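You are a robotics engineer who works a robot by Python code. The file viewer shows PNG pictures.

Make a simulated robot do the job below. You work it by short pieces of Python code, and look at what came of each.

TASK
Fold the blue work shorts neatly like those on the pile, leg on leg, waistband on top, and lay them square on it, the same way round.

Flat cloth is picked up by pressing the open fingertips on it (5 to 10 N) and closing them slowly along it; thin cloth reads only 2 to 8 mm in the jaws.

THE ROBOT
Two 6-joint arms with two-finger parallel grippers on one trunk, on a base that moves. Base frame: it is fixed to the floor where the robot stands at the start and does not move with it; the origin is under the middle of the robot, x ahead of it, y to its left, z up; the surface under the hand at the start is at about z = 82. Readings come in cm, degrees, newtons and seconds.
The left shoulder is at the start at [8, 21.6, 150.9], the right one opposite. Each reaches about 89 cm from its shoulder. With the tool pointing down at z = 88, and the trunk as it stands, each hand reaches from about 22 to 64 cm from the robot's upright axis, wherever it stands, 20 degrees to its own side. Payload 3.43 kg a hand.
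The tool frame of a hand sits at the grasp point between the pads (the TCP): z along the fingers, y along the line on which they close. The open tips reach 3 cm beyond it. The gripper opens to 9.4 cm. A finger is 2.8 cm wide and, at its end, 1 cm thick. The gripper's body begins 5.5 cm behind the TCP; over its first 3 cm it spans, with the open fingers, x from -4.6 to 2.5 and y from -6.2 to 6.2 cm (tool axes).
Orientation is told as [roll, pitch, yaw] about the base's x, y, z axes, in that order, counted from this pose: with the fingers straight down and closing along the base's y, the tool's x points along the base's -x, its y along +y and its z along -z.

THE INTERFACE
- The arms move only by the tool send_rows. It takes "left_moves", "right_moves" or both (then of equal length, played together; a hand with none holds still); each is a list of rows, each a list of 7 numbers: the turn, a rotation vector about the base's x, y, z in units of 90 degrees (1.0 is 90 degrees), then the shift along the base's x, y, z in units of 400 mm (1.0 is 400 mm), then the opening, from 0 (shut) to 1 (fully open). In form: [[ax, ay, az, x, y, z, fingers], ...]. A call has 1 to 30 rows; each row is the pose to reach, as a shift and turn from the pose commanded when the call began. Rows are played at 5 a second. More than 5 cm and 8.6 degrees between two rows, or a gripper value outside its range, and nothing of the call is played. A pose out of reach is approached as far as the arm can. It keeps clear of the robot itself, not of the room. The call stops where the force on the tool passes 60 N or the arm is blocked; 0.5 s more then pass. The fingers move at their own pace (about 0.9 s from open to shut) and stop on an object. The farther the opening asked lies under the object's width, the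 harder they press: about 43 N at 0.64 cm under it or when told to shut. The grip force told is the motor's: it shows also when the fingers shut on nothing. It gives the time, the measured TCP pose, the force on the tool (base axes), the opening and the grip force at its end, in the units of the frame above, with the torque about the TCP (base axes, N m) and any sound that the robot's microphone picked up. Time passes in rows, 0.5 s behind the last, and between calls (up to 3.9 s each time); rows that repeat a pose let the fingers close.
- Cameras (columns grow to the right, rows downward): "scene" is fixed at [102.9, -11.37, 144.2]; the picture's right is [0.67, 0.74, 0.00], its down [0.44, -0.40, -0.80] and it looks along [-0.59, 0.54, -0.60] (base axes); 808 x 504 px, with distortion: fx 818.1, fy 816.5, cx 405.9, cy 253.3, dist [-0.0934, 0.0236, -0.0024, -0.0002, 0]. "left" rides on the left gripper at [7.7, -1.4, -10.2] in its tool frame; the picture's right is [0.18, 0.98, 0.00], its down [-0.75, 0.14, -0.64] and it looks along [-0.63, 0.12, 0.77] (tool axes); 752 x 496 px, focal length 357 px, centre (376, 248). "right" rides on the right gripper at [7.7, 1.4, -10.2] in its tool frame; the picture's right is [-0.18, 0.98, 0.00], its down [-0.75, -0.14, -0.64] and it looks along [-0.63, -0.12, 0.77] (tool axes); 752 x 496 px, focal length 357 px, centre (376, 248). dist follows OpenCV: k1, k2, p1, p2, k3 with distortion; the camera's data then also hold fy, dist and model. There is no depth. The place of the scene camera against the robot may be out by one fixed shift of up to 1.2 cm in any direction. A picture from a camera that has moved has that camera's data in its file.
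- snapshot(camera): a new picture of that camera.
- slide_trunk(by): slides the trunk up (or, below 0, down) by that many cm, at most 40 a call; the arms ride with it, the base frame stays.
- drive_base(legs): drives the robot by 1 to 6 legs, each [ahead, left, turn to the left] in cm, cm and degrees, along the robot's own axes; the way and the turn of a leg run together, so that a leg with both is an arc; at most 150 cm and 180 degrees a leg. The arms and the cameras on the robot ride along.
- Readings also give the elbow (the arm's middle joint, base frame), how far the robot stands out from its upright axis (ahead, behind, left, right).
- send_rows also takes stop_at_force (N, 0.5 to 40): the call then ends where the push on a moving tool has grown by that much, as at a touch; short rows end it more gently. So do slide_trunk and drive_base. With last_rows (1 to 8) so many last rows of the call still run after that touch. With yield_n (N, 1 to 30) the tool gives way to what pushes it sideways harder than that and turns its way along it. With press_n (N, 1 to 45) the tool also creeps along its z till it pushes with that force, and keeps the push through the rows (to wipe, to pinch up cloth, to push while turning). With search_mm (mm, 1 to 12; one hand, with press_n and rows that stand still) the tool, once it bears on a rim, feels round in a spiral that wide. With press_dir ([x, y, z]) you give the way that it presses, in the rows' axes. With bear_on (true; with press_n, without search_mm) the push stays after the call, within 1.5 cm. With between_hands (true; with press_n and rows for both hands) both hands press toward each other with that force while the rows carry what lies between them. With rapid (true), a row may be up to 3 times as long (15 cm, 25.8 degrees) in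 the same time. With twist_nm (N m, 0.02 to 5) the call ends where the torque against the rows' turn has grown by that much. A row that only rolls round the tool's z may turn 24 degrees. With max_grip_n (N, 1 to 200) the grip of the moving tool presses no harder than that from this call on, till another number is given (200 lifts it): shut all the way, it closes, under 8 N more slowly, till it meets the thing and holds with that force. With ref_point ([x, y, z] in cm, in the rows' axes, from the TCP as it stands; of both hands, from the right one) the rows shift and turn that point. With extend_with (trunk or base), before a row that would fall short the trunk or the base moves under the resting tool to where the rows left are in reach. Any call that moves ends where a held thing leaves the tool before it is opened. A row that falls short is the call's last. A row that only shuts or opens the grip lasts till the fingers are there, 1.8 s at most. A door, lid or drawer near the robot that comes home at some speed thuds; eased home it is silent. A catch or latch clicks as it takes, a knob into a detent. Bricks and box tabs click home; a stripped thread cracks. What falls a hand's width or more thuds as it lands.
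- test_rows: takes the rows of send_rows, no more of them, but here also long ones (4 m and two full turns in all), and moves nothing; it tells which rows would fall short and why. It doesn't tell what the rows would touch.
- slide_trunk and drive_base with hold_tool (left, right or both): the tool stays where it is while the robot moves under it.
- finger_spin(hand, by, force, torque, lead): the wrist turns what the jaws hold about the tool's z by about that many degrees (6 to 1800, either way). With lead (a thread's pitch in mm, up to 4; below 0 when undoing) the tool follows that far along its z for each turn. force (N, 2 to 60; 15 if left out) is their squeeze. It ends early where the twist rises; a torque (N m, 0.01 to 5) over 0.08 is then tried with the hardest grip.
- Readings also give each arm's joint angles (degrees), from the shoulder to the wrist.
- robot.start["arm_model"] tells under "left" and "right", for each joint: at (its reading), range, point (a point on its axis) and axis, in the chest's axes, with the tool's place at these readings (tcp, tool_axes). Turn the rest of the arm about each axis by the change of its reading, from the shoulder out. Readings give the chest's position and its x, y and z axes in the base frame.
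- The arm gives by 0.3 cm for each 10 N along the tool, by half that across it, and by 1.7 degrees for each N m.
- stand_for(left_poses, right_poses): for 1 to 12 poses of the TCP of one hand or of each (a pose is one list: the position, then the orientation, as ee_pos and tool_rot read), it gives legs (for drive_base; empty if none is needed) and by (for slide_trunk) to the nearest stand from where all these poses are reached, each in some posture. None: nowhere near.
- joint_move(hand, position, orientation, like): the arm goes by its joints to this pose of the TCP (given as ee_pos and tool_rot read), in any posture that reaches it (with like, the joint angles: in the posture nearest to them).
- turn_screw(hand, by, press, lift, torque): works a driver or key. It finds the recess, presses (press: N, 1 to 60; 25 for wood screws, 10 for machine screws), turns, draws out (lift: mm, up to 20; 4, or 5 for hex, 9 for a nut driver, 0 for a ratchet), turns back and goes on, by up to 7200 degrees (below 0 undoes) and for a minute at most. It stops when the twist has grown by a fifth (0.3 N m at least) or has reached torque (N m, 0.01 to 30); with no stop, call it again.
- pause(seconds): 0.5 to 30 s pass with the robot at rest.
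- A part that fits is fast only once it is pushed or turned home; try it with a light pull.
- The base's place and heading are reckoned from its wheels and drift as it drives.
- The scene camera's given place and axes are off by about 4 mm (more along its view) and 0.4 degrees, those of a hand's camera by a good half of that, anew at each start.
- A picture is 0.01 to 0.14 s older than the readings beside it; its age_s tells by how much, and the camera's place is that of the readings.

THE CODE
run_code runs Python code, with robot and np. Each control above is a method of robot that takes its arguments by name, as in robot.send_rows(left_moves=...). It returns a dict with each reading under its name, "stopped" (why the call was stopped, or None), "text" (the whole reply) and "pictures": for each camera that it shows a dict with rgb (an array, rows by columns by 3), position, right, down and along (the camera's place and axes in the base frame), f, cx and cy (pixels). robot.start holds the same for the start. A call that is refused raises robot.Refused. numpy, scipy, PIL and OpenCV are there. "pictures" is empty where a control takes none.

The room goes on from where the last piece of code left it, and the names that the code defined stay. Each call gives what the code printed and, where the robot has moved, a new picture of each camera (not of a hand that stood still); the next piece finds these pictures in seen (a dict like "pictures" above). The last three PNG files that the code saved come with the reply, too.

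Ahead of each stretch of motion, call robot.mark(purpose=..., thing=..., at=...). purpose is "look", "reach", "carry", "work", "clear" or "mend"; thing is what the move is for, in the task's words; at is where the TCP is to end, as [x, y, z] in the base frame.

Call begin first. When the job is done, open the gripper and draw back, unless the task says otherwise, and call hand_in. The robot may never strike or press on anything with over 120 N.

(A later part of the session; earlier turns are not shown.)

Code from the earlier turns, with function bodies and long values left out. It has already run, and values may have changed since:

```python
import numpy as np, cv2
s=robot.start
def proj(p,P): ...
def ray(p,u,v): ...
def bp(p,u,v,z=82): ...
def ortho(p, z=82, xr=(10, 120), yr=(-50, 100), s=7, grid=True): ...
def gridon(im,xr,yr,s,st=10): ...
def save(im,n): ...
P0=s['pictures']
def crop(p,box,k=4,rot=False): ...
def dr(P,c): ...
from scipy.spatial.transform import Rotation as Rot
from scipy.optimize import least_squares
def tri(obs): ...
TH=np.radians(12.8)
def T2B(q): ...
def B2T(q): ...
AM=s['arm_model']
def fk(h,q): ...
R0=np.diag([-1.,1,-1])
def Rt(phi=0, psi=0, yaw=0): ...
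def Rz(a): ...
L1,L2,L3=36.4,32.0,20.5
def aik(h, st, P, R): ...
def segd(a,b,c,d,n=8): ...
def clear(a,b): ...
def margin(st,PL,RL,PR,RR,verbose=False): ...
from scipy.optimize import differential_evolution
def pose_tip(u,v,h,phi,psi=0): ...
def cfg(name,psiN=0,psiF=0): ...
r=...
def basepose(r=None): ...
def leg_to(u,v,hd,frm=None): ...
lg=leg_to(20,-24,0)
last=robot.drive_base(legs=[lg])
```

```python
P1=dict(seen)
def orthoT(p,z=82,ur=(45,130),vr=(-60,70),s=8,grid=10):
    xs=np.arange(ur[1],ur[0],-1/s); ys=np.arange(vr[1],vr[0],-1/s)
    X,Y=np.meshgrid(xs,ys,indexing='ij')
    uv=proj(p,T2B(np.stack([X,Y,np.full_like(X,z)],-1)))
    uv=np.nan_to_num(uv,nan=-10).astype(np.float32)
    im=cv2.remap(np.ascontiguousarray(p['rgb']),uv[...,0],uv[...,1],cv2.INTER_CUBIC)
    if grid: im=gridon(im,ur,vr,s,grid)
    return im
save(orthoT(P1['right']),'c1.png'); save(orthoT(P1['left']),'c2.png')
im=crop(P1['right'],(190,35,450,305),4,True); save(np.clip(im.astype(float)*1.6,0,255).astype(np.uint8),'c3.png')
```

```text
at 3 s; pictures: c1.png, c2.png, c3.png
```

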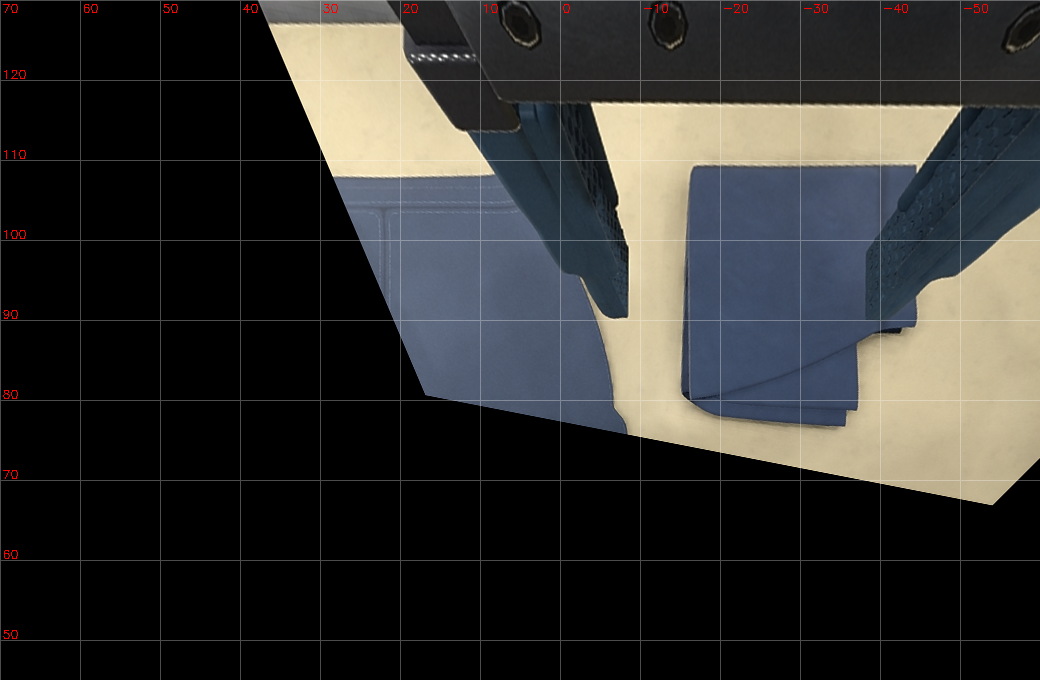

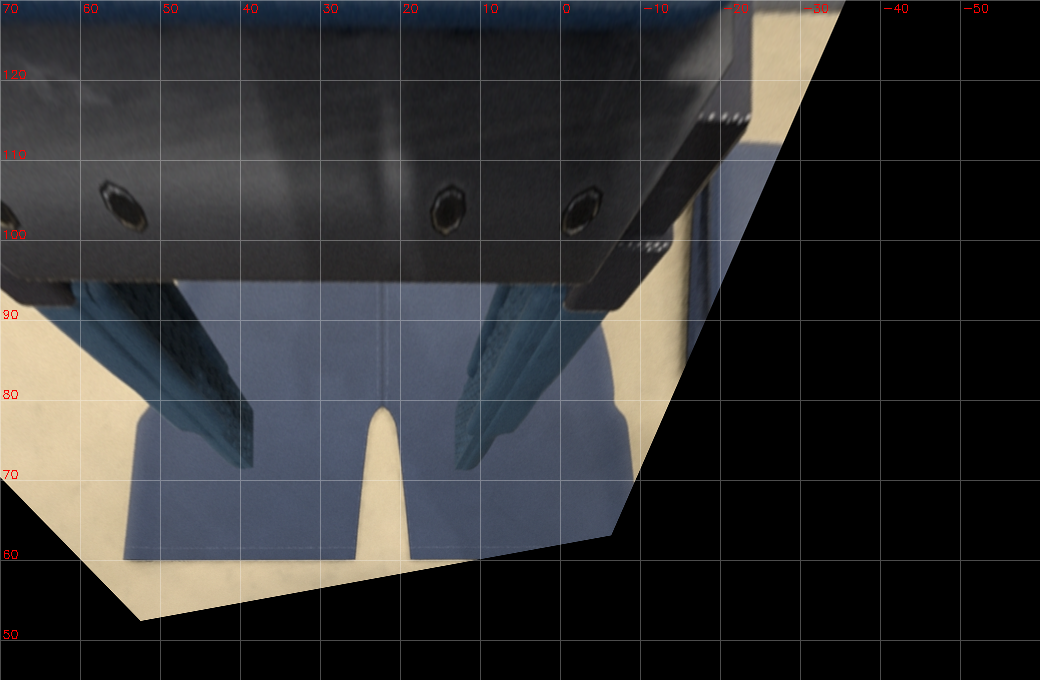

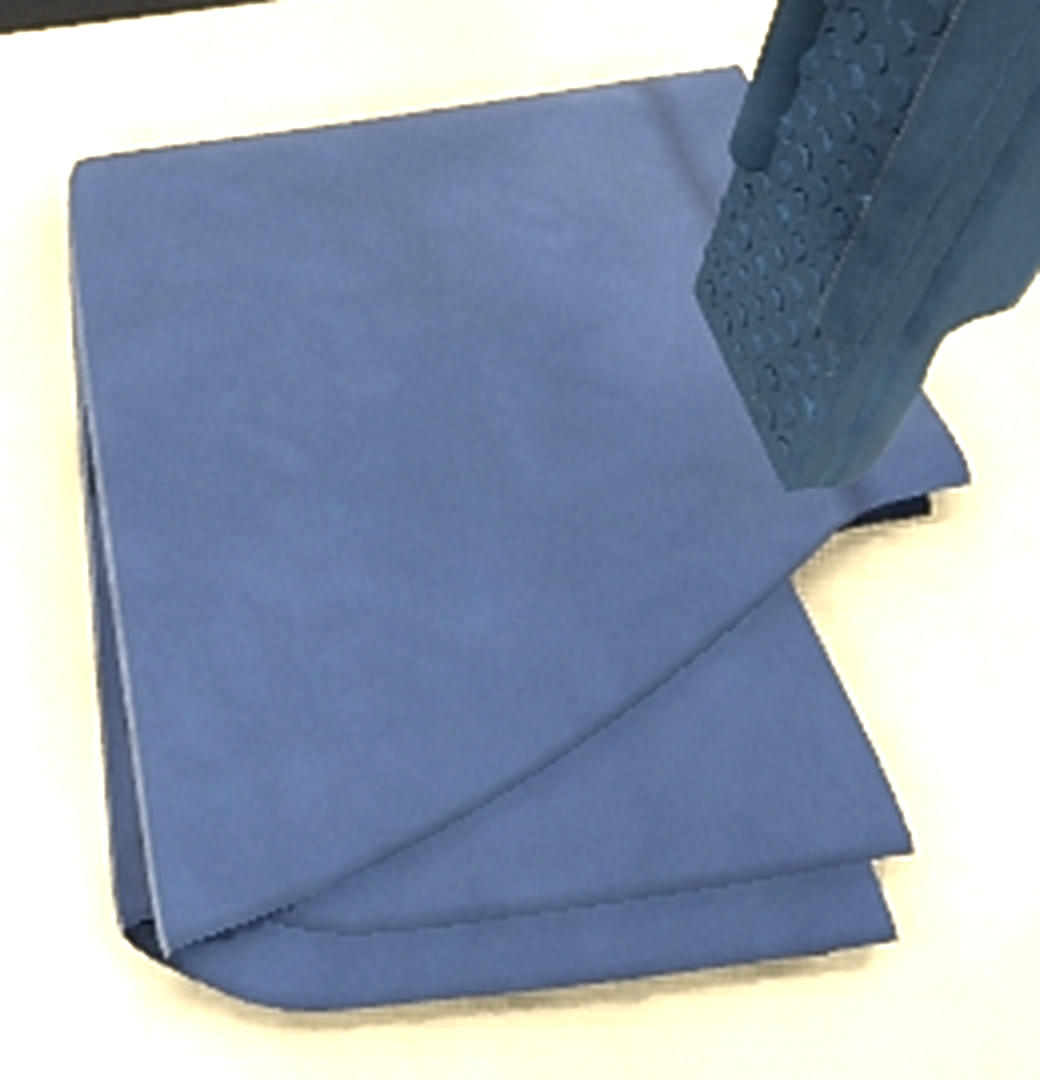

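```python
for n,a,b in [('waist corner',(269,317.6),(207.5,184)),('top fold near',(381,239.4),(408,65.75)),('bottom fold near',(392,235.6),(420,72.5)),('bottom waist corner',(267,312.6),(217.5,177))]:
    X,e=tri([(P0['right'],a),(P1['right'],b)]); print(n,B2T(X).round(1),e)
for n,uv in [('far-left',(432,265)),('far-right',(265,288.3)),('waist near',(207.5,184)),('fold near',(408,65.75)),('hem top',(221.75,91.75)),('hem bottom',(226,70))]:
    print(n,[B2T(bp(P1['right'],*uv,z)).round(1) for z in (82.5,84,85,86)])
for k in ('right','left'):
    im=orthoT(P1[k],ur=(55,112),vr=(-18,25),s=16,grid=5); save(im,f'o_{k}.png')
save(orthoT(P0['right'],ur=(55,112),vr=(-18,25),s=16,grid=5),'c1.png')
```

```text
waist corner [ 88.9 -42.9  83.2] [array([-3. ,  0.5]), array([4.5, 0.5])]
top fold near [ 79.3 -16.6  85.1] [array([1.5, 0.3]), array([-1.9, -1. ])]
bottom fold near [ 80.6 -15.4  83.3] [array([1.5, 0.4]), array([-1.8, -1. ])]
bottom waist corner [ 88.1 -42.1  82.8] [array([ 0.9, -0.1]), array([-1.2, -0.3])]
far-left [array([109. , -16.4,  82.5]), array([107.6, -16.5,  84. ]), array([106.6, -16.5,  85. ]), array([105.7, -16.6,  86. ])]
far-right [array([108.9, -44.1,  82.5]), array([107.5, -43.1,  84. ]), array([106.6, -42.5,  85. ]), array([105.6, -41.8,  86. ])]
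waist near [array([ 89. , -43.9,  82.5]), array([ 88.3, -42.9,  84. ]), array([ 87.9, -42.3,  85. ]), array([ 87.4, -41.7,  86. ])]
fold near [array([ 80. , -16.3,  82.5]), array([ 79.7, -16.4,  84. ]), array([ 79.4, -16.4,  85. ]), array([ 79.2, -16.4,  86. ])]
hem top [array([ 78.7, -36.7,  82.5]), array([ 78.4, -36. ,  84. ]), array([ 78.2, -35.6,  85. ]), array([ 78. , -35.1,  86. ])]
hem bottom [array([ 76.7, -35.3,  82.5]), array([ 76.5, -34.6,  84. ]), array([ 76.3, -34.2,  85. ]), array([ 76.2, -33.8,  86. ])]
at 3 s; pictures: o_right.png, o_left.png, c1.png
```

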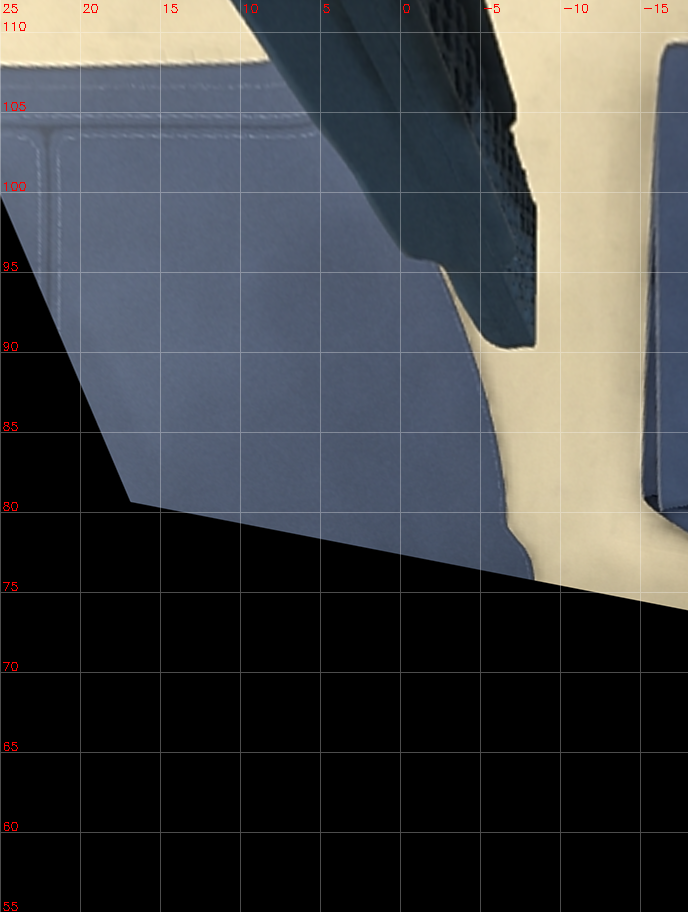

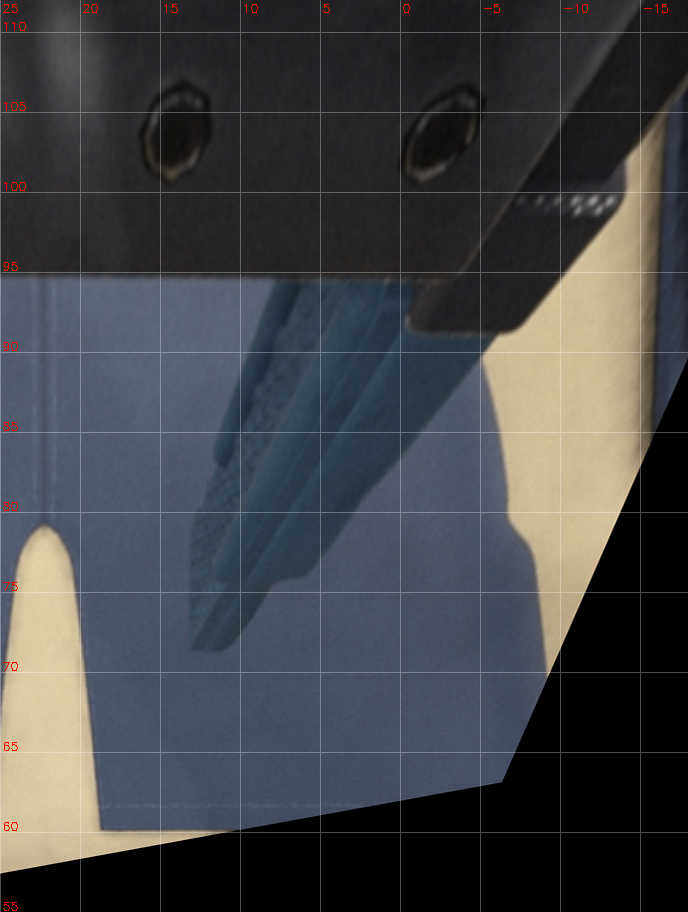

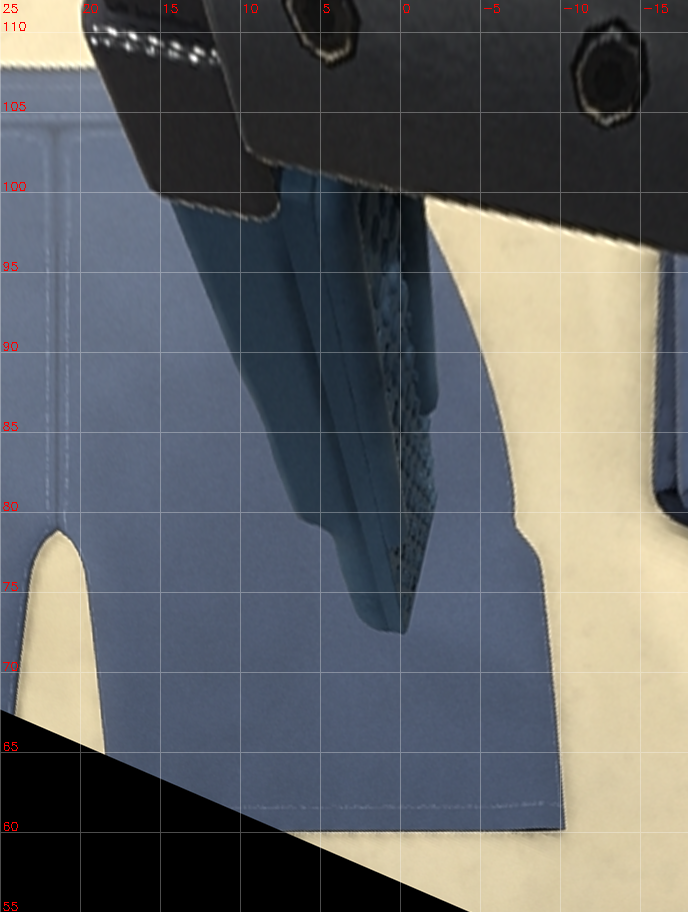

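```python
def margin(st,PL,RL,PR,RR,verbose=False):
    a=aik('left',st,PL,RL);b=aik('right',st,PR,RR)
    m=dict(DL=67.8-a['D'],DR=67.8-b['D'],q6L=(106-a['q6'])/2,q6R=(106-b['q6'])/2,cl=clear(a,b),eL=a['E'][2]-92,eR=b['E'][2]-92,q1L=(102-abs(a['q1']))/2,q1R=(102-abs(b['q1']))/2)
    if verbose: return {k:round(float(x),1) for k,x in m.items()}
    return min(m.values())
VC=22.0
def arc(u,v0,al,phi,psi=0,hend=1.5,p=1.45,vc=None):
    vc=VC if vc is None else vc
    R=Rt(phi,psi,90); Rr=vc-v0-1.2; a=np.radians(al)
    rho=1/(abs(np.cos(a))**p+abs(np.sin(a))**p)**(1/p)
    H=np.array([u,vc-Rr*rho*np.cos(a),82.1+(Rr-1.5)*rho*np.sin(a)+hend*max(0,(al-120)/60)])
    return H-3*R[:,2]+1.2*R[:,0],R
def phis(al): return np.interp(al,[0,60,90,180],[0,0,-10,-55])
def cfg(al,psN=0,psF=0,uN=67.5,uF=99.5):
    return arc(uN,-7.5,al,phis(al),psN)+arc(uF,4.3,al,phis(al),psF)
cs=(np.array([65,-7.5,85.]),Rt(0,0,90),np.array([102,4.3,85.]),Rt(0,0,90))
def best(C,bounds=[(15,28),(-45,42),(-10,90),(122,150.8)]):
    r=differential_evolution(lambda x:-min(margin(x,*c) for c in C),bounds,maxiter=30,popsize=10,seed=0,tol=1e-3,polish=False)
    print(r.x.round(1),round(-r.fun,1)); 
    for c in C: print('   ',margin(r.x,*c,verbose=True))
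    return r.x
best([cs]); best([cs,cfg(60,-15,-15)]); best([cs,cfg(90,-25,-25)]); best([cfg(180)]); best([cfg(90,-25,-25),cfg(135,-15,-15),cfg(180,-10,-10)]); best([cfg(120,-20,-20),cfg(180,-10,-10)])
```

```text
[ 28.  -10.6  61.7 143.5] 1.5
    {'DL': 1.7, 'DR': 1.5, 'q6L': 17.6, 'q6R': 17.9, 'cl': 1.5, 'eL': 24.0, 'eR': 24.3, 'q1L': 12.6, 'q1R': 29.9}
[ 27.9 -18.2  65.6 140.6] 1.2
    {'DL': 3.6, 'DR': 1.2, 'q6L': 13.8, 'q6R': 16.9, 'cl': 1.2, 'eL': 19.9, 'eR': 23.3, 'q1L': 15.3, 'q1R': 30.8}
    {'DL': 14.7, 'DR': 8.5, 'q6L': 2.5, 'q6R': 9.9, 'cl': 1.4, 'eL': 19.7, 'eR': 19.9, 'q1L': 24.0, 'q1R': 37.2}
[ 27.9 -10.   61.  143.6] 1.4
    {'DL': 1.6, 'DR': 1.4, 'q6L': 17.8, 'q6R': 18.0, 'cl': 1.6, 'eL': 24.2, 'eR': 24.5, 'q1L': 12.5, 'q1R': 30.1}
    {'DL': 18.1, 'DR': 7.8, 'q6L': 3.0, 'q6R': 10.9, 'cl': 4.1, 'eL': 21.5, 'eR': 23.0, 'q1L': 31.0, 'q1R': 42.7}
[ 27.9  42.   55.6 134.4] 3.1
    {'DL': 3.1, 'DR': 3.1, 'q6L': 8.5, 'q6R': 3.1, 'cl': 7.6, 'eL': 13.8, 'eR': 13.7, 'q1L': 27.6, 'q1R': 34.6}
[ 19.5  31.4  45.6 122.3] -1.7
    {'DL': 11.9, 'DR': 18.4, 'q6L': -1.7, 'q6R': -0.8, 'cl': -1.7, 'eL': 15.1, 'eR': 4.5, 'q1L': 13.2, 'q1R': 29.7}
    {'DL': 15.9, 'DR': 9.6, 'q6L': -1.2, 'q6R': -0.2, 'cl': -0.6, 'eL': 6.2, 'eR': 6.8, 'q1L': 27.4, 'q1R': 39.2}
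    {'DL': 6.5, 'DR': -1.7, 'q6L': 4.7, 'q6R': 5.9, 'cl': 10.7, 'eL': 3.2, 'eR': 17.3, 'q1L': 36.7, 'q1R': 44.4}
[ 27.4  23.7  61.1 132.4] 0.1
    {'DL': 19.8, 'DR': 19.4, 'q6L': 0.1, 'q6R': 1.1, 'cl': 0.1, 'eL': 11.5, 'eR': 7.9, 'q1L': 21.5, 'q1R': 31.8}
    {'DL': 0.2, 'DR': 0.1, 'q6L': 7.7, 'q6R': 4.2, 'cl': 12.6, 'eL': 17.4, 'eR': 17.9, 'q1L': 34.6, 'q1R': 39.9}
at 3 s; pictures: none, as the robot has not moved
```

```python
import time
def Rfast(phi,psi,yaw):
    a,b,c=np.radians([phi,psi,yaw]); ca,sa,cb,sb,cc,sc=np.cos(a),np.sin(a),np.cos(b),np.sin(b),np.cos(c),np.sin(c)
    return np.array([[1,0,0],[0,ca,-sa],[0,sa,ca]])@np.array([[cb,0,sb],[0,1,0],[-sb,0,cb]])@np.array([[cc,-sc,0],[sc,cc,0],[0,0,1]])@R0
Rt=lambda phi=0,psi=0,yaw=0: Rfast(phi,psi,yaw)
def Rz(a):
    c,s_=np.cos(np.radians(a)),np.sin(np.radians(a)); return np.array([[c,-s_,0],[s_,c,0],[0,0,1]])
def arc(u,v0,al,phi,psi=0,hend=1.5,p=1.45,vc=None,z0=82.1):
    vc=VC if vc is None else vc
    R=Rt(phi,psi,-90); Rr=v0-vc-1.2; a=np.radians(al)
    rho=1/(abs(np.cos(a))**p+abs(np.sin(a))**p)**(1/p)
    H=np.array([u,vc+Rr*rho*np.cos(a),z0+(Rr-1.5)*rho*np.sin(a)+hend*max(0,(al-120)/60)])
    return H-3*R[:,2]+1.2*R[:,0],R
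KN=np.array([0,30,60,90,120,150,180])
def unpack(x):
    A=np.r_[x[0:3],x[6]];B=np.r_[x[3:6],x[6]]
    T=np.c_[np.zeros(4),x[7:].reshape(4,6)]  # phiN psiN phiF psiF
    return A,B,T
def cfg(al,T,uN=67.5,uF=99.5,vN=51.5,vF=39.7):
    t=[np.interp(al,KN,r) for r in T]
    return arc(uF,vF,al,t[2],t[3])+arc(uN,vN,al,t[0],t[1])
cs=(np.array([102,39.7,85.]),Rt(0,0,-90),np.array([65,51.5,85.]),Rt(0,0,-90))
def mv(st,c):
    a=aik('left',st,c[0],c[1]);b=aik('right',st,c[2],c[3])
    return np.array([67.8-a['D'],67.8-b['D'],(106-a['q6'])/2,(106-b['q6'])/2,clear(a,b),a['E'][2]-92,b['E'][2]-92,(102-abs(a['q1']))/2,(102-abs(b['q1']))/2])
Tn=np.array([[0,10,20,30,40,50,55],[0]*7,[0,10,20,30,40,50,55],[0]*7],float)
def allm(x,at):
    A,B,T=unpack(x); M=[mv(A,cs)]
    for al in range(0,181,15):
        c=cfg(al,T)
        if al<=at: M.append(mv(A,c))
        if al==at:
            for f in (.33,.67): M.append(mv(A+(B-A)*f,c))
        if al>=at: M.append(mv(B,c))
    return np.array(M)
def res(x,at):
    A,B,T=unpack(x)
    return np.r_[np.minimum(allm(x,at).ravel()-1.5,0),0.02*(T-Tn).ravel(),0.08*(T[:,-1]-Tn[:,-1]),0.03*np.diff(T-Tn).ravel(),0.01*(A-B)]
lo=np.r_[15,-20,-85,15,-30,-85,120,np.tile(-45,24)];hi=np.r_[28,42,0,28,42,0,150.8,np.tile(70,24)]
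sol={}
t0=time.time()
for at in (90,120):
    x0=np.r_[27,41,-50,27,10,-50,138,(Tn[:,1:]+np.array([0,-15,0,-15])[:,None]).ravel()]
    r=least_squares(res,x0,bounds=(lo,hi),args=(at,),max_nfev=25,diff_step=1e-3); sol[at]=r.x
    A,B,T=unpack(r.x); print(at,round(r.cost,2),A.round(1),B.round(1));print(T.round(0));print(allm(r.x,at).round(1),time.time()-t0)
```

```text
90 120.32 [ 27.   33.1 -63.2 126.8] [ 23.   13.2 -40.4 126.8]
[[  0.  15.  44.  47.  50.  50.  55.]
 [  0.  18. -15. -24. -11. -11.  -4.]
 [  0. -12. -13.  17.  19.  42.  46.]
 [  0. -24. -30. -34. -22. -24. -13.]]
[[11.3  0.2  0.6 12.5  0.8  5.3 18.5 17.2  2.8]
 [13.7 -1.8 -0.8 16.7 -2.1  3.9 23.5 17.1  3.4]
 [19.1 -0.5  0.5 10.6 -7.4  2.3 25.3 16.2  6.3]
 [23.8 -0.4  3.7  4.1 -5.7  0.9 26.2 16.   9.5]
 [25.8  9.2  3.4 -1.1 -3.6  0.9 13.4 17.7 13.1]
 [27.4 17.1  3.4  2.6 -2.7  1.   8.3 19.9 17.5]
 [27.7 19.2  1.5  1.  -0.2  1.8  8.7 26.4 20.8]
 [25.4 20.2  0.8  0.1  3.7  2.7  9.  32.7 25. ]
 [25.2 22.2  1.9  1.8  2.   2.8  8.1 33.7 23.6]
 [24.2 22.8  3.2  3.7  0.8  3.2  7.8 34.6 22.1]
 [22.5 22.2  4.8  5.8  0.4  3.9  8.1 35.5 20.9]
 [19.5 21.6  2.7  3.1  1.2  5.1  7.2 38.1 26.1]
 [16.1 19.   1.4  1.   1.6  6.4  6.6 40.  30.3]
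 [13.  18.2  3.   1.   1.2  6.6  5.3 43.6 33.3]
 [ 9.  16.6  4.4  1.5  1.5  7.3  4.3 46.6 35.9]
 [ 4.9 12.2  4.2  1.3  5.1  9.9  4.5 47.4 38.3]
 [ 0.8  7.1  6.   2.1 10.6 14.4  5.4 47.9 39.8]] 1.003455400466919
120 64.33 [ 27.7  30.3 -18.7 138.1] [ 28.   14.5 -49.5 138.1]
[[  0.   7.  64.  42.  50.  49.  52.]
 [  0.  36. -13. -23. -23. -10.  -3.]
 [  0.  25. -39.  16.  15.  41.  42.]
 [  0. -37.  10. -20. -20. -13. -11.]]
[[-0.9  1.7 22.  14.8  6.7 28.7 21.1 45.6 16.5]
 [ 1.3  0.3 15.4 17.4 -1.6 21.8 23.9 45.8 17.4]
 [ 7.5  0.6 15.1  8.4 -4.3 15.8 25.9 49.9 21.2]
 [10.4 -0.8 19.1  4.7 -1.8 13.3 32.6 47.9 24.8]
 [ 9.3 15.6 10.9  1.2 -4.4 16.9 14.7 48.1 29.6]
 [ 0.5 25.3  9.  14.3  9.8 25.9 10.1 43.1 35.7]
 [ 6.9 31.1  7.1  8.   4.9 20.8 10.3 49.8 37.8]
 [ 6.3 35.1  8.1  1.7  1.6 21.4 10.7 44.2 40.7]
 [ 3.9 33.1 10.4  1.5  6.2 23.4 10.2 42.7 48.1]
 [ 1.5 29.  13.8  1.4 10.6 26.  10.1 41.5 48.1]
 [ 8.2 27.2  8.4  5.1  7.9 18.3 10.4 49.  43.8]
 [14.2 24.5  6.4  8.2  4.9 14.4 11.  44.2 34.6]
 [18.6 21.5  6.2 10.6  1.3 12.3 12.  34.4 26.8]
 [13.6 17.5  5.   7.2  2.5 13.6 12.6 38.7 30.3]
 [ 7.3 12.6  4.2  4.8  4.4 15.9 13.7 41.9 32.8]
 [ 4.4  7.6  5.7  5.   8.9 17.4 14.9 42.9 35.1]
 [ 1.3  1.8  8.7  7.7 13.8 19.8 18.  43.6 36.5]] 3.9283249378204346
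at 3 s; pictures: none, as the robot has not moved
```

```python
def hinge(u,v,h,phi,psi,z0=82.1):
    R=Rt(phi,psi,-90); return np.array([u,v,z0+h])-3*R[:,2]+1.2*R[:,0],R
from scipy.interpolate import PchipInterpolator as PC
def vh(v0,al,hend=1.5,p=1.45):
    Rr=v0-VC-1.2; a=np.radians(al); rho=1/(abs(np.cos(a))**p+abs(np.sin(a))**p)**(1/p)
    return VC+Rr*rho*np.cos(a),(Rr-1.5)*rho*np.sin(a)+hend*max(0,(al-120)/60)
nearP=PC([0,20,45,68,90],[[50.3,0],[44,4.5],[35,9],[27,17],[22,26.8]])
farP=PC([0,20,45,68,90],[[38.5,0],[38,1.5],[34.5,5.5],[28.5,11],[22,15]])
MODE='L'
def cfg(al,T,uN=67.5,uF=99.5,vN=51.5,vF=39.7):
    t=[np.interp(al,KN,r) for r in T]
    n=nearP(al) if (al<90 and MODE=='L') else vh(vN,al); f=farP(al) if (al<90 and MODE=='L') else vh(vF,al)
    F=hinge(uF,*f,t[2],t[3]);N=hinge(uN,*n,t[0],t[1])
    return F+N if MODE=='L' else N+F
csL=cs; csR=cs[2:]+cs[:2]
for MODE,starts in (('L',[[27,41,-50,27,10,-50,138],[27,41,-35,27,14,-50,145],[27,35,-20,27,14,-50,140]]),('R',[[27,20,55,27,-38,65,138]])):
    cs=csL if MODE=='L' else csR
    lo[:7]=[15,-20,-85,15,-30,-85,120] if MODE=='L' else [15,-20,0,15,-42,0,120]
    hi[:7]=[28,42,0,28,42,0,150.8] if MODE=='L' else [28,42,90,28,42,90,150.8]
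    for st0 in starts:
      for at in (90,120):
        x0=np.r_[st0,(Tn[:,1:]+np.array([0,-15,0,-15])[:,None]).ravel()]
        r=least_squares(res,x0,bounds=(lo,hi),args=(at,),max_nfev=60,diff_step=1e-3); sol[MODE,tuple(st0),at]=r.x
        A,B,T=unpack(r.x); print(MODE,at,round(r.cost,2),A.round(1),B.round(1));print(T.round(0));print(allm(r.x,at).min(0).round(1))
```

```text
L 90 15.98 [ 28.   42.  -79.7 134.3] [ 28.   19.3 -51.3 134.3]
[[  0.  64.  53.  54.  50.  53.  54.]
 [  0. -45. -25. -21. -13. -10.  -3.]
 [  0. -27. -17.  -3.  21.  37.  43.]
 [  0.  25. -23. -35. -19. -13. -11.]]
[ 0.6 -1.4  0.9  1.4  0.4  7.   7.6  6.4  0.9]
L 120 14.85 [ 28.   42.  -79.6 134.4] [ 28.   14.6 -54.9 134.4]
[[  0.  64.  53.  48.  52.  53.  54.]
 [  0. -45. -27. -25. -19.  -9.  -2.]
 [  0. -27. -16.   4.  16.  37.  49.]
 [  0.  25. -23. -22. -19. -12.  -6.]]
[ 0.7 -1.4  0.9  1.4  0.4  7.4  7.7  6.4  0.9]
L 90 12.4 [ 28.   41.7 -33.7 143.3] [ 28.   20.8 -45.1 143.3]
[[  0.  24.  32.  55.  48.  49.  46.]
 [  0. -23. -15. -19. -12.  -9.  -8.]
 [  0.   2.  10.  -8.  20.  31.  27.]
 [  0.   2.  -6. -14. -11. -14. -21.]]
[-1.1  1.   6.1  1.4  0.1 17.9 15.4 31.1 15.6]
L 120 8.58 [ 28.   42.  -34.8 143.6] [ 28.    8.8 -46.5 143.6]
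[[  0.  24.  30.  42.  58.  56.  52.]
 [  0. -24. -18. -22. -25. -12.  -5.]
 [  0.   1.  10.  11.   2.  28.  40.]
 [  0.   2.  -2.  -9. -19. -13. -13.]]
[-1.   0.7  9.5  1.4  0.1 17.2 15.7 29.6 15.3]
L 90 12.03 [ 28.   39.5 -30.2 142.7] [ 28.   18.4 -45.3 142.7]
[[  0.  28.  36.  55.  47.  49.  49.]
 [  0. -26. -18. -18.  -9.  -6.  -7.]
 [  0.  -1.  -0. -17.  16.  31.  31.]
 [  0.   2.  -6. -21. -14. -13. -19.]]
[-1.2  1.   6.9  1.4 -0.  16.2 14.5 27.3 15.8]
L 120 8.58 [ 28.   42.  -34.8 143.6] [ 28.    9.  -46.7 143.6]
[[  0.  24.  29.  41.  57.  55.  52.]
 [  0. -23. -18. -22. -24. -12.  -5.]
 [  0.   0.   9.  11.   2.  29.  40.]
 [  0.   2.  -2.  -8. -18. -13. -13.]]
[-1.   0.7  9.5  1.4  0.1 17.2 15.7 29.5 15.3]
R 90 2.15 [ 27.9  11.7  62.9 134.5] [ 28.  -37.8  68.7 134.5]
[[  0.   7.   8.   2.  24.  42.  55.]
 [  0. -11. -27. -35. -22. -22.  -7.]
 [  0.  11.  24.  40.  45.  52.  54.]
 [  0.  -3.  -6. -12.  -3.   7.   3.]]
[ 1.4  1.3  1.4  3.4  1.4 10.9  9.4 15.5 19. ]
R 120 46.61 [ 25.   22.2  73.8 130.5] [ 23.9 -38.3  56.1 130.5]
[[  0.  -2. -25.  34.   3.  33.  52.]
 [  0. -10. -24. -31. -25. -26. -14.]
 [  0.  18.  40.  47.  31.  48.  52.]
 [  0. -12. -24. -36. -32.  -8.  -7.]]
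[ 0.1  0.6  0.4  3.5 -3.7  6.9  4.   0.3  1.5]
at 3 s; pictures: none, as the robot has not moved
```

```python
def toolR(rot): return Rot.from_euler('xyz',rot,degrees=True).as_matrix()@R0
def intool(p,pos,rot,off=np.zeros(3)):
    R=toolR(rot); q=dict(p); q['position']=R.T@(p['position']+off-np.array(pos))
    for k in ('right','down','along'): q[k]=R.T@p[k]
    return q
v0=intool(P0['scene'],s['right_ee_pos'],s['right_tool_rot']); v1=intool(P1['scene'],last['right_ee_pos'],last['right_tool_rot'])
v2=intool(P1['scene'],last['left_ee_pos'],last['left_tool_rot'])
for n,o in [('tip+y',[(v0,(210,232)),(v1,(318,466)),(v2,(480,152))]),('tip-y',[(v0,(70,296)),(v2,(420,200))]),('box bot -y',[(v0,(122,171)),(v1,(261,462)),(v2,(480,101))]),('box bot +y',[(v0,(166,152)),(v1,(310,419)),(v2,(502,91))]),('box top -y',[(v0,(112,113)),(v1,(243,392)),(v2,(482,66))]),('box top +y',[(v0,(157,97)),(v1,(306,352)),(v2,(504,55))])]:
    X,e=tri(o); print(n,X.round(1),e)
save(crop(P1['scene'],(340,0,540,220),4),'c1.png'); save(crop(P0['scene'],(0,0,260,320),3),'c2.png')
```

```text
tip+y [-1.   5.   2.4] [array([-3.1,  3.5]), array([ 0.1, -6.6]), array([1.8, 0.6])]
tip-y [-0.4 -5.   2.8] [array([0.2, 1.2]), array([-0.2, -0.7])]
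box bot -y [-4.3 -1.3 -6.7] [array([-3.2,  3.6]), array([-1.2, -8.6]), array([2.3, 1. ])]
box bot +y [-4.7  1.3 -6.9] [array([-3.6,  6. ]), array([ 3.9, -7.2]), array([ 0.3, -1.2])]
box top -y [-3.9 -1.1 -9.9] [array([-3.8,  6.8]), array([ 4.1, -8. ]), array([ 0.4, -1.5])]
box top +y [ -4.6   1.5 -10.2] [array([-2.8,  7.4]), array([ 2.2, -7.2]), array([ 0.6, -2. ])]
at 3 s; pictures: c1.png, c2.png
```

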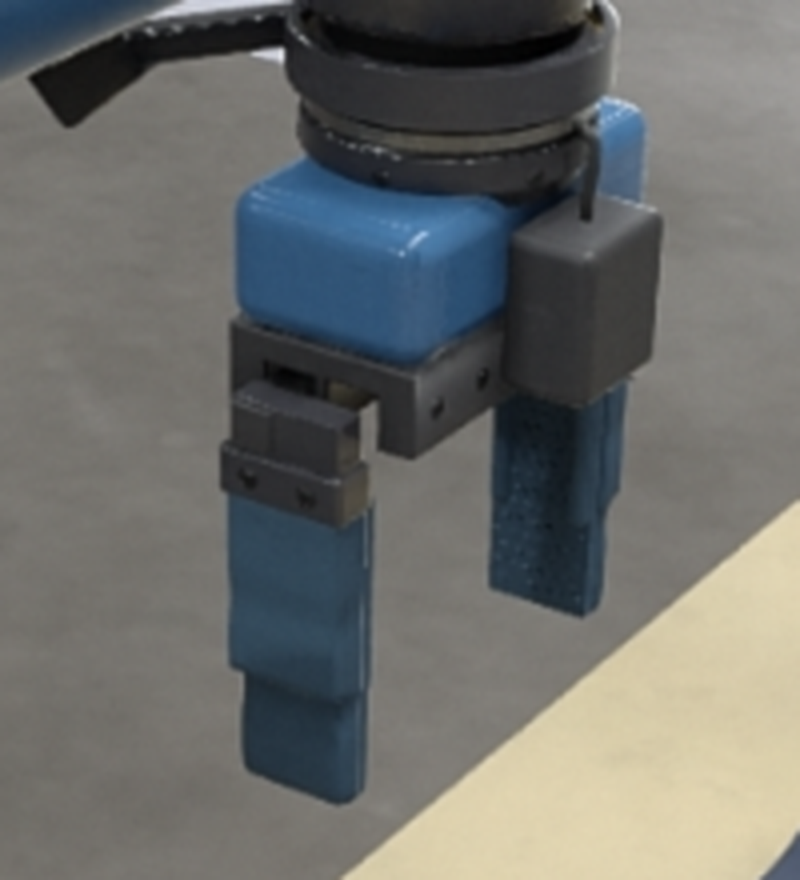

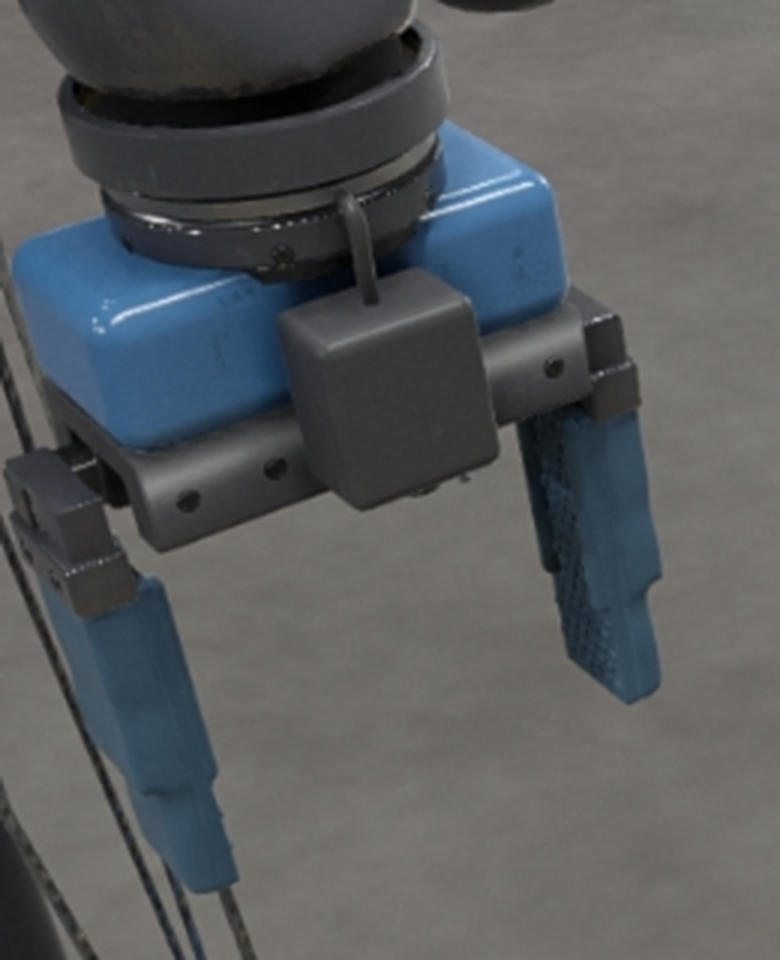

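```python
MODE='R'
cs=(np.array([65,52.,85.]),Rt(0,0,-90),np.array([102.5,39.8,85.]),Rt(0,0,-90))
def cfg(al,T,uN=67.7,uF=99.8,vN=52,vF=39.8):
    t=[np.interp(al,KN,r) for r in T]
    return hinge(uN,*vh(vN,al),t[0],t[1])+hinge(uF,*vh(vF,al),t[2],t[3])
def res(x,at):
    A,B,T=unpack(x)
    return np.r_[np.minimum(allm(x,at).ravel()-1.5,0),0.02*(T-Tn).ravel(),0.12*(T[:,-1]-Tn[:,-1]),0.06*np.diff(T,2).ravel(),0.01*(A-B),0.1*(A[2]-B[2])]
x0=sol['R',(27,20,55,27,-38,65,138),90]
r=least_squares(res,x0,bounds=(lo,hi),args=(90,),max_nfev=100,diff_step=1e-3); XS=r.x
SA,SB,TT=unpack(XS); print(r.cost,SA.round(1),SB.round(1));print(TT.round(0));print(allm(XS,90).round(1))
RT=Rz(12.8)
def cur(h,r=None):
    r=r or last; return B2T(np.array(r[h+'_ee_pos'])),RT.T@toolR(r[h+'_tool_rot'])
def standnow(r=None):
    r=r or last; c=B2T(np.array(r['chest position'])); ax=np.array(r['chest axes'][0]); return np.array([c[0],c[1],np.degrees(np.arctan2(ax[1],ax[0]))-12.8,c[2]])
def row(P,R,P0_,R0_,g):
    rv=Rot.from_matrix(RT@R@R0_.T@RT.T).as_rotvec()/(np.pi/2)
    return [float(a) for a in np.r_[rv,T2B(np.asarray(P)-P0_)/40,g]]
def asif(P,R,st):
    n=standnow(); M=Rz(n[2]-st[2]); return M@(np.asarray(P)-[st[0],st[1],st[3]])+[n[0],n[1],n[3]],M@R
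def test(seq):
    out={}
    for i,h in enumerate(('left','right')):
        P0_,R0_=cur(h); out[h+'_moves']=[row(*asif(c[2*i],c[2*i+1],st),P0_,R0_,1) for st,c in seq]
    return robot.test_rows(**out)['text']
def up(c,dz): return (c[0]+[0,0,dz],c[1],c[2]+[0,0,dz],c[3])
mid=(np.array([42,62,92.]),Rt(0,0,-15),np.array([80,55,96.]),Rt(0,0,-15))
print(test([(SA,mid),(SA,up(cs,6)),(SA,cs)]+[(SA,cfg(a,TT)) for a in range(0,91,15)]+[(SA+(SB-SA)*f,cfg(90,TT)) for f in (.25,.5,.75)]+[(SB,cfg(a,TT)) for a in range(90,181,15)]))
```

```text
3.2440758302378745 [ 28.   11.4  63.1 133.6] [ 28.  -36.7  63.8 133.6]
[[  0.  -2.  -2.   2.  15.  34.  55.]
 [  0. -16. -29. -37. -34. -25.  -7.]
 [  0.  17.  32.  45.  51.  54.  54.]
 [  0.  -6. -11. -11.  -4.   3.   3.]]
[[ 3.6  1.3 10.2 13.3 18.2 15.9 19.4 31.6 35. ]
 [ 1.4  3.4 13.  10.3 15.6 19.2 16.2 31.1 35.6]
 [ 7.5  8.2  6.9  7.7 16.9 14.9 13.1 30.7 33.8]
 [13.1 12.4  4.2  6.7 16.1 12.9 11.1 29.5 31.4]
 [17.9 15.6  2.9  6.1 14.8 11.8  9.9 27.6 28.5]
 [22.1 18.1  2.5  5.9 12.6 11.2  9.1 24.9 25.3]
 [24.7 19.2  1.4  4.7  8.3 11.4  8.8 20.7 21.9]
 [25.9 19.3  1.4  3.5  1.4 11.8  8.7 15.5 18. ]
 [25.  17.5  1.9 10.1 14.4 12.1  9.5 26.2 27.8]
 [18.4 10.9  4.2 17.5 20.4 15.2 13.3 35.6 36.1]
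 [ 8.2  1.3  9.1 28.6 22.1 22.  23.7 42.  42. ]
 [13.8  3.   8.4 25.6 20.7 16.7 19.8 38.3 39.8]
 [17.3  3.6  9.9 24.2 18.4 12.8 17.7 34.5 37.8]
 [18.4  3.4 11.5 22.6 14.8 10.7 16.9 29.5 36.1]
 [17.1  2.6 13.3 21.4  8.1  9.4 16.7 24.6 34.5]
 [11.9  2.3 12.9 21.6  1.2  9.7 15.9 19.6 33.5]
 [ 4.   1.2 12.4 22.8  1.4 12.2 16.2 16.3 32.8]]
left hand would fall short: row 1, 2, 9, 10, 11, 19, 20 (row 1: joint 5 at its end (1 is at the shoulder); short by 35.7 cm and 72.0 degrees; no clear posture reaches the last pose from here; it does with the base -14.1 cm ahead and -14.1 to the left; with extend_with the robot looks for a place from which the rows are in reach)
right hand would fall short: row 1 (row 1: joint 5 at its end (1 is at the shoulder); short by 23.2 cm and 58.0 degrees; another posture of the arm reaches the last pose; with extend_with the robot looks for a place from which the rows are in reach)
at 3 s; pictures: scene
```

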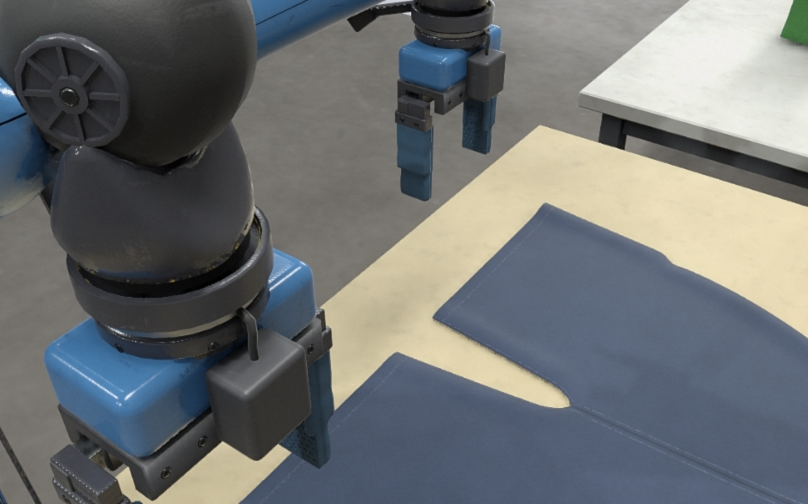

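```python
def ikq(h,st,P,R,q0=None):
    M=Rz(-st[2]); Pc=M@(np.asarray(P)-[st[0],st[1],st[3]]); Rc=M@R
    if q0 is None:
        a=aik(h,st,P,R); sg=1 if h=='left' else -1
        yaw=np.degrees(np.arctan2(-Rc[1,0],-Rc[0,0]))
        q0=np.array([sg*a['q1'],40,0,60,0,-100,sg*((yaw-a['q1']+180)%360-180)])
    def f(x):
        q=np.insert(x,2,0); p,r,_=fk(h,q); return np.r_[p-Pc,20*Rot.from_matrix(r@Rc.T).as_rotvec()]
    r=least_squares(f,np.delete(q0,2),max_nfev=40); return np.insert(r.x,2,0),np.abs(r.fun).max()
seq=[(SA,up(cs,6)),(SA,cs)]+[(SA,cfg(a,TT)) for a in range(0,91,15)]+[(SA+(SB-SA)*f,cfg(90,TT)) for f in (.25,.5,.75)]+[(SB,cfg(a,TT)) for a in range(90,181,15)]
def showq(seq):
    ql=qr=None
    for i,(st,c) in enumerate(seq):
        ql,e1=ikq('left',st,c[0],c[1],ql); qr,e2=ikq('right',st,c[2],c[3],qr)
        print(i,np.delete(ql,2).round(0),round(e1,1),np.delete(qr,2).round(0),round(e2,1))
showq(seq)
def frompose(h,st,q):
    p,r,_=fk(h,q); M=Rz(st[2]); return M@p+[st[0],st[1],st[3]],M@r
def lead(st,c,n=4):
    qs=[ikq(h,st,c[2*i],c[2*i+1])[0] for i,h in enumerate(('left','right'))]
    out=[]
    for f in np.linspace(0,1,n+1)[1:-1]:
        cc=()
        for h,q in zip(('left','right'),qs):
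            q0=np.array(last[h+'_joint angles']); cc+=frompose(h,st,q0+(q-q0)*f)
        out.append((st,cc))
    return out
print(test(lead(SA,up(cs,6))+seq))
print(test(lead(SB,cfg(120,TT))+[(SB,cfg(a,TT)) for a in range(120,181,15)]))
```

```text
0 [ -39.   40.   63.    0. -103. -114.] 0.0 [ 32.  45.  53.  -0. -98. 121.] 0.0
1 [ -39.   39.   53.    0.  -92. -114.] 0.0 [ 32.  47.  40.  -0. -86. 121.] 0.0
2 [ -40.   46.   40.    0.  -87. -113.] 0.0 [ 31.  40.  52.  -0. -92. 122.] 0.0
3 [ -41.   37.   69.    4.  -99. -112.] 0.0 [ 34.  33.  71.   6. -97. 120.] 0.0
4 [ -43.   32.   86.    7. -104. -107.] 0.0 [ 39.  27.  85.  13. -99. 118.] 0.0
5 [ -47.   29.   99.    8. -107. -102.] 0.0 [  45.   24.   93.   21. -100.  117.] 0.0
6 [ -52.   27.  109.    7. -108.  -96.] 0.0 [  51.   21.  100.   29. -100.  115.] 0.0
7 [ -61.   28.  115.    1. -110.  -92.] 0.0 [  58.   20.  102.   38. -102.  113.] 0.0
8 [ -71.   29.  117.   -7. -110.  -87.] 0.0 [  66.   20.  102.   46. -104.  111.] 0.0
9 [ -55.   29.  117.    4. -109.  -97.] 0.0 [ 51.  21. 100.  40. -94. 120.] 0.0
10 [ -39.   33.  109.   13. -107. -107.] 0.0 [ 37.  27.  91.  33. -84. 127.] 0.0
11 [ -27.   40.   95.   20. -102. -117.] 0.0 [ 27.  37.  74.  27. -73. 132.] 0.0
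12 [ -18.   52.   72.   24.  -94. -128.] 0.0 [ 18.  55.  40.  25. -55. 133.] 0.0
13 [ -25.   41.   88.   15.  -96. -125.] 0.0 [ 22.  47.  50.  33. -60. 128.] 0.0
14 [ -33.   32.   98.    6.  -93. -123.] 0.0 [ 26.  43.  53.  41. -63. 121.] 0.0
15 [ -43.   26.  100.   -9.  -90. -120.] 0.0 [ 30.  41.  52.  46. -65. 115.] 0.0
16 [ -53.   22.   97.  -24.  -86. -114.] 0.0 [ 33.  41.  48.  51. -67. 108.] 0.0
17 [ -63.   23.   83.  -42.  -85. -102.] 0.0 [ 35.  39.  46.  53. -67. 103.] 0.0
18 [-69.  30.  55. -55. -85. -83.] 0.0 [ 36.  40.  39.  56. -64.  96.] 0.0
left hand would fall short: row 11, 12, 13, 21, 22 (row 11: the arm would meet the robot's body; short by 2.9 cm and 2.0 degrees; no clear posture reaches the last pose from here; it does with the base -14.1 cm ahead and -14.1 to the left; with extend_with the robot looks for a place from which the rows are in reach)
left hand would fall short: row 7, 8 (row 7: the arm would meet the robot's body; short by 4.2 cm and 11.0 degrees; no clear posture reaches the last pose from here; it does with the base -14.1 cm ahead and -14.1 to the left; with extend_with the robot looks for a place from which the rows are in reach)
at 3 s; pictures: scene
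```

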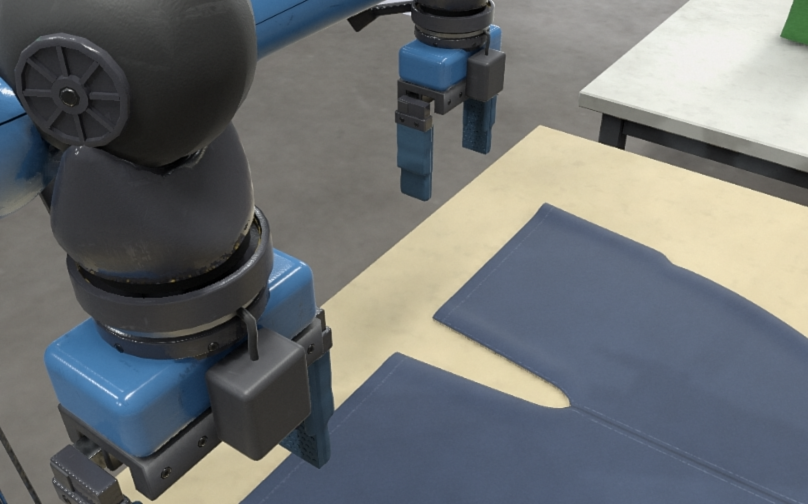

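```python
import re
stn=standnow()
def qcfg(ql,qr): return frompose('left',stn,ql)+frompose('right',stn,qr)
ql0=np.array(last['left_joint angles']);qr0=np.array(last['right_joint angles'])
qr1=np.array([95,40,0,60,0,-100,27.6])
for q2,q4 in ((10,90),(20,90),(30,80),(30,50),(40,60),(50,50),(60,40)):
    seq_=[(stn,qcfg(ql0,qr0+(qr1-qr0)*f)) for f in (.5,1)]
    q1s=[10,-20]+list(range(-35,-96,-4))
    seq_+=[(stn,qcfg([q1,q2,0,q4,0,-(q2+q4),-37],qr1)) for q1 in q1s]
    t=test(seq_); m=re.search(r'left hand would fall short: row (\d+)',t)
    print(q2,q4,q1s[int(m.group(1))-3] if m else None,t[:170].replace('\n',' | '))
```

```text
10 90 -59 left hand would fall short: row 11, 12, 13, 14, 15, 16, 17, 18, 19, 20 (row 11: the arm would meet the robot's body; short by 1.6 cm and 2.0 degrees; no clear posture rea
20 90 -59 left hand would fall short: row 11, 12, 13, 14, 15, 16, 17, 18, 19, 20 (row 11: the arm would meet the robot's body; short by 1.8 cm and 2.0 degrees; no clear posture rea
30 80 -59 left hand would fall short: row 11, 12, 13, 14, 15, 16, 17, 18, 19, 20 (row 11: the arm would meet the robot's body; short by 2.0 cm and 2.0 degrees; no clear posture rea
30 50 -59 left hand would fall short: row 11, 12, 13, 14, 15, 16, 17, 18, 19, 20 (row 11: the arm would meet the robot's body; short by 2.0 cm and 2.0 degrees; no clear posture rea
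40 60 -59 left hand would fall short: row 11, 12, 13, 14, 15, 16, 17, 18, 19, 20 (row 11: the arm would meet the robot's body; short by 2.2 cm and 2.0 degrees; no clear posture rea
50 50 -55 left hand would fall short: row 10, 11, 12, 13, 14, 15, 16, 17, 18, 19, 20 (row 10: the arm would meet the robot's body; short by 0.7 cm and 1.0 degrees; no clear posture
60 40 10 left hand would fall short: row 3, 10, 11, 12, 13, 14, 15, 16, 17, 18, 19, 20 (row 3: joint 5 at its end (1 is at the shoulder); short by 31.9 cm and 25.0 degrees; no cle
at 3 s; pictures: scene
```

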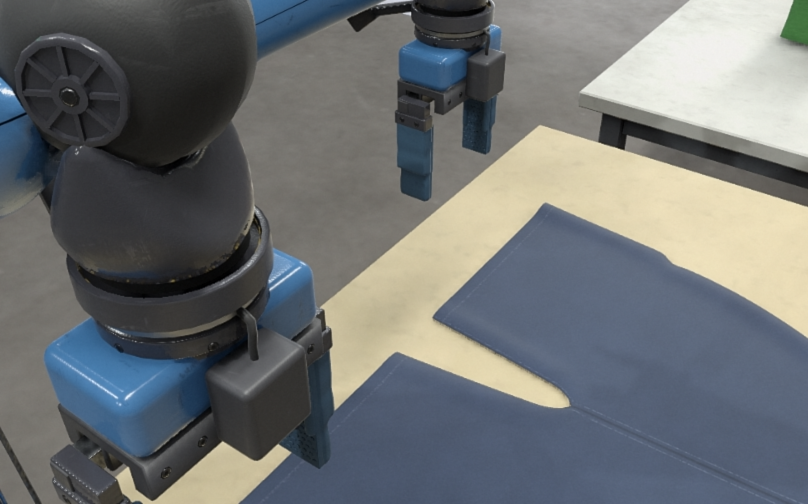

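```python
def aik(h,st,P,R):
    u,v,hd,z=st; sg=1 if h=='left' else -1
    S=np.array([u,v,z])+Rz(hd)@np.array([7.96,21.56*sg,0])
    W=np.asarray(P,float)-L3*R[:,2]; d=W-S; r=np.hypot(d[0],d[1]); D=np.linalg.norm(d)
    az=np.arctan2(d[1],d[0]); q1=(np.degrees(az)-hd+180)%360-180
    Dc=min(D,L1+L2-1e-3)
    a=np.arccos(np.clip((L1**2+Dc**2-L2**2)/(2*L1*Dc),-1,1)); el=np.arctan2(d[2],r)-a
    e=np.array([np.cos(az),np.sin(az),0]); k=np.array([0,0,1.])
    E=S+L1*(np.cos(el)*e+np.sin(el)*k)
    fe=np.arctan2((W-E)[2],(W-E)@e)+np.radians(6.75); f=np.cos(fe)*e+np.sin(fe)*k
    q6=np.degrees(np.arccos(np.clip(f@R[:,2],-1,1)))
    return dict(S=S,E=E,W=W,P=np.asarray(P,float),D=D,q1=q1,q6=q6,R=R)
def mv(st,c):
    a=aik('left',st,c[0],c[1]);b=aik('right',st,c[2],c[3])
    return np.array([68-a['D'],68-b['D'],(114-a['q6'])/2,(114-b['q6'])/2,clear(a,b),a['E'][2]-91,b['E'][2]-91,(53+a['q1']),(53-b['q1'])])
def res(x,at):
    A,B,T=unpack(x)
    return np.r_[np.minimum(allm(x,at).ravel()-1.2,0),0.02*(T-Tn).ravel(),0.1*(T[:,-1]-Tn[:,-1]),0.06*np.diff(T,2).ravel(),0.01*(A-B),0.05*(A[2]-B[2])]
for at in (75,90,105):
    x0=XS.copy(); x0[2]=45;x0[5]=45
    r=least_squares(res,x0,bounds=(lo,hi),args=(at,),max_nfev=150,diff_step=1e-3); sol[at]=r.x
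    A,B,T=unpack(r.x); print(at,r.cost,A.round(1),B.round(1));print(T.round(0));print(allm(r.x,at).min(0).round(1))
print(allm(sol[90],90).round(1))
```

```text
75 8.651675098284146 [ 28.    6.4  60.  126.2] [ 28.  -32.6  45.5 126.2]
[[  0.  -1.  -1.   5.  15.  24.  30.]
 [  0. -23. -41. -45. -37. -23.  -4.]
 [  0.  27.  50.  62.  64.  62.  57.]
 [  0. -14. -24. -26. -20. -11.  -1.]]
[ 3.5  0.3  1.   6.9  1.1  2.9  1.   0.7 47.2]
90 7.306972253414018 [ 28.    4.8  62.2 125.7] [ 28.  -39.1  50.5 125.7]
[[  0. -11. -19. -20.  -4.  17.  39.]
 [  0. -21. -37. -43. -37. -23.  -6.]
 [  0.  22.  42.  56.  61.  60.  57.]
 [  0. -10. -19. -23. -18.  -9.   2.]]
[ 2.1  0.6  1.1  6.   1.1  3.1  1.   0.9 52.2]
105 9.566827347946203 [ 28.    3.7  61.2 124.5] [ 28.  -42.   53.3 124.5]
[[  0. -21. -38. -45. -31.   2.  42.]
 [  0. -22. -35. -38. -36. -27.  -6.]
 [  0.  17.  33.  47.  55.  57.  56.]
 [  0.  -7. -14. -17. -16.  -9.   1.]]
[ 2.3  0.2  0.9  4.2  1.1  2.3  1.1  0.8 57.2]
[[  4.3   0.7   6.5  11.9  20.2  12.1  18.2  20.7  78.9]
 [  2.1   2.8   9.3   8.3  17.3  15.3  14.2  19.5  77.4]
 [  7.5   8.7   3.8   6.   20.1  11.6   9.3  21.1  80.8]
 [ 12.8  14.2   1.8   6.3  20.2   9.4   6.3  21.5  85.5]
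 [ 17.4  18.5   1.1   7.6  20.3   8.1   4.2  20.   90.8]
 [ 22.   21.9   2.    9.8  20.1   6.8   2.6  17.1  96.8]
 [ 25.5  23.9   1.2  10.7  16.8   6.8   1.8  10.4 103.4]
 [ 28.4  25.1   1.3  11.8  11.3   6.6   1.    1.  111.1]
 [ 25.   21.    1.1  18.3  21.1   7.9   2.6  23.1  86.2]
 [ 17.8  12.1   2.   25.6  21.2  11.2   7.4  42.   66.3]
 [  8.4   0.6   4.6  38.9  21.2  17.6  20.9  56.3  52.2]
 [ 14.8   3.1   2.4  35.   20.2  12.5  15.   49.7  55.6]
 [ 19.6   4.6   1.8  33.8  19.4   8.6  11.9  42.2  58.8]
 [ 22.3   4.9   1.2  31.3  17.4   6.2  10.8  31.8  62.3]
 [ 22.8   4.6   2.3  29.3  14.5   4.2  10.3  20.5  65.4]
 [ 19.8   3.4   3.9  27.1   8.7   3.2  10.9   9.2  68.4]
 [ 13.9   1.2   5.9  26.3   1.1   3.1  13.1   0.9  70.5]]
at 3 s; pictures: none, as the robot has not moved
```

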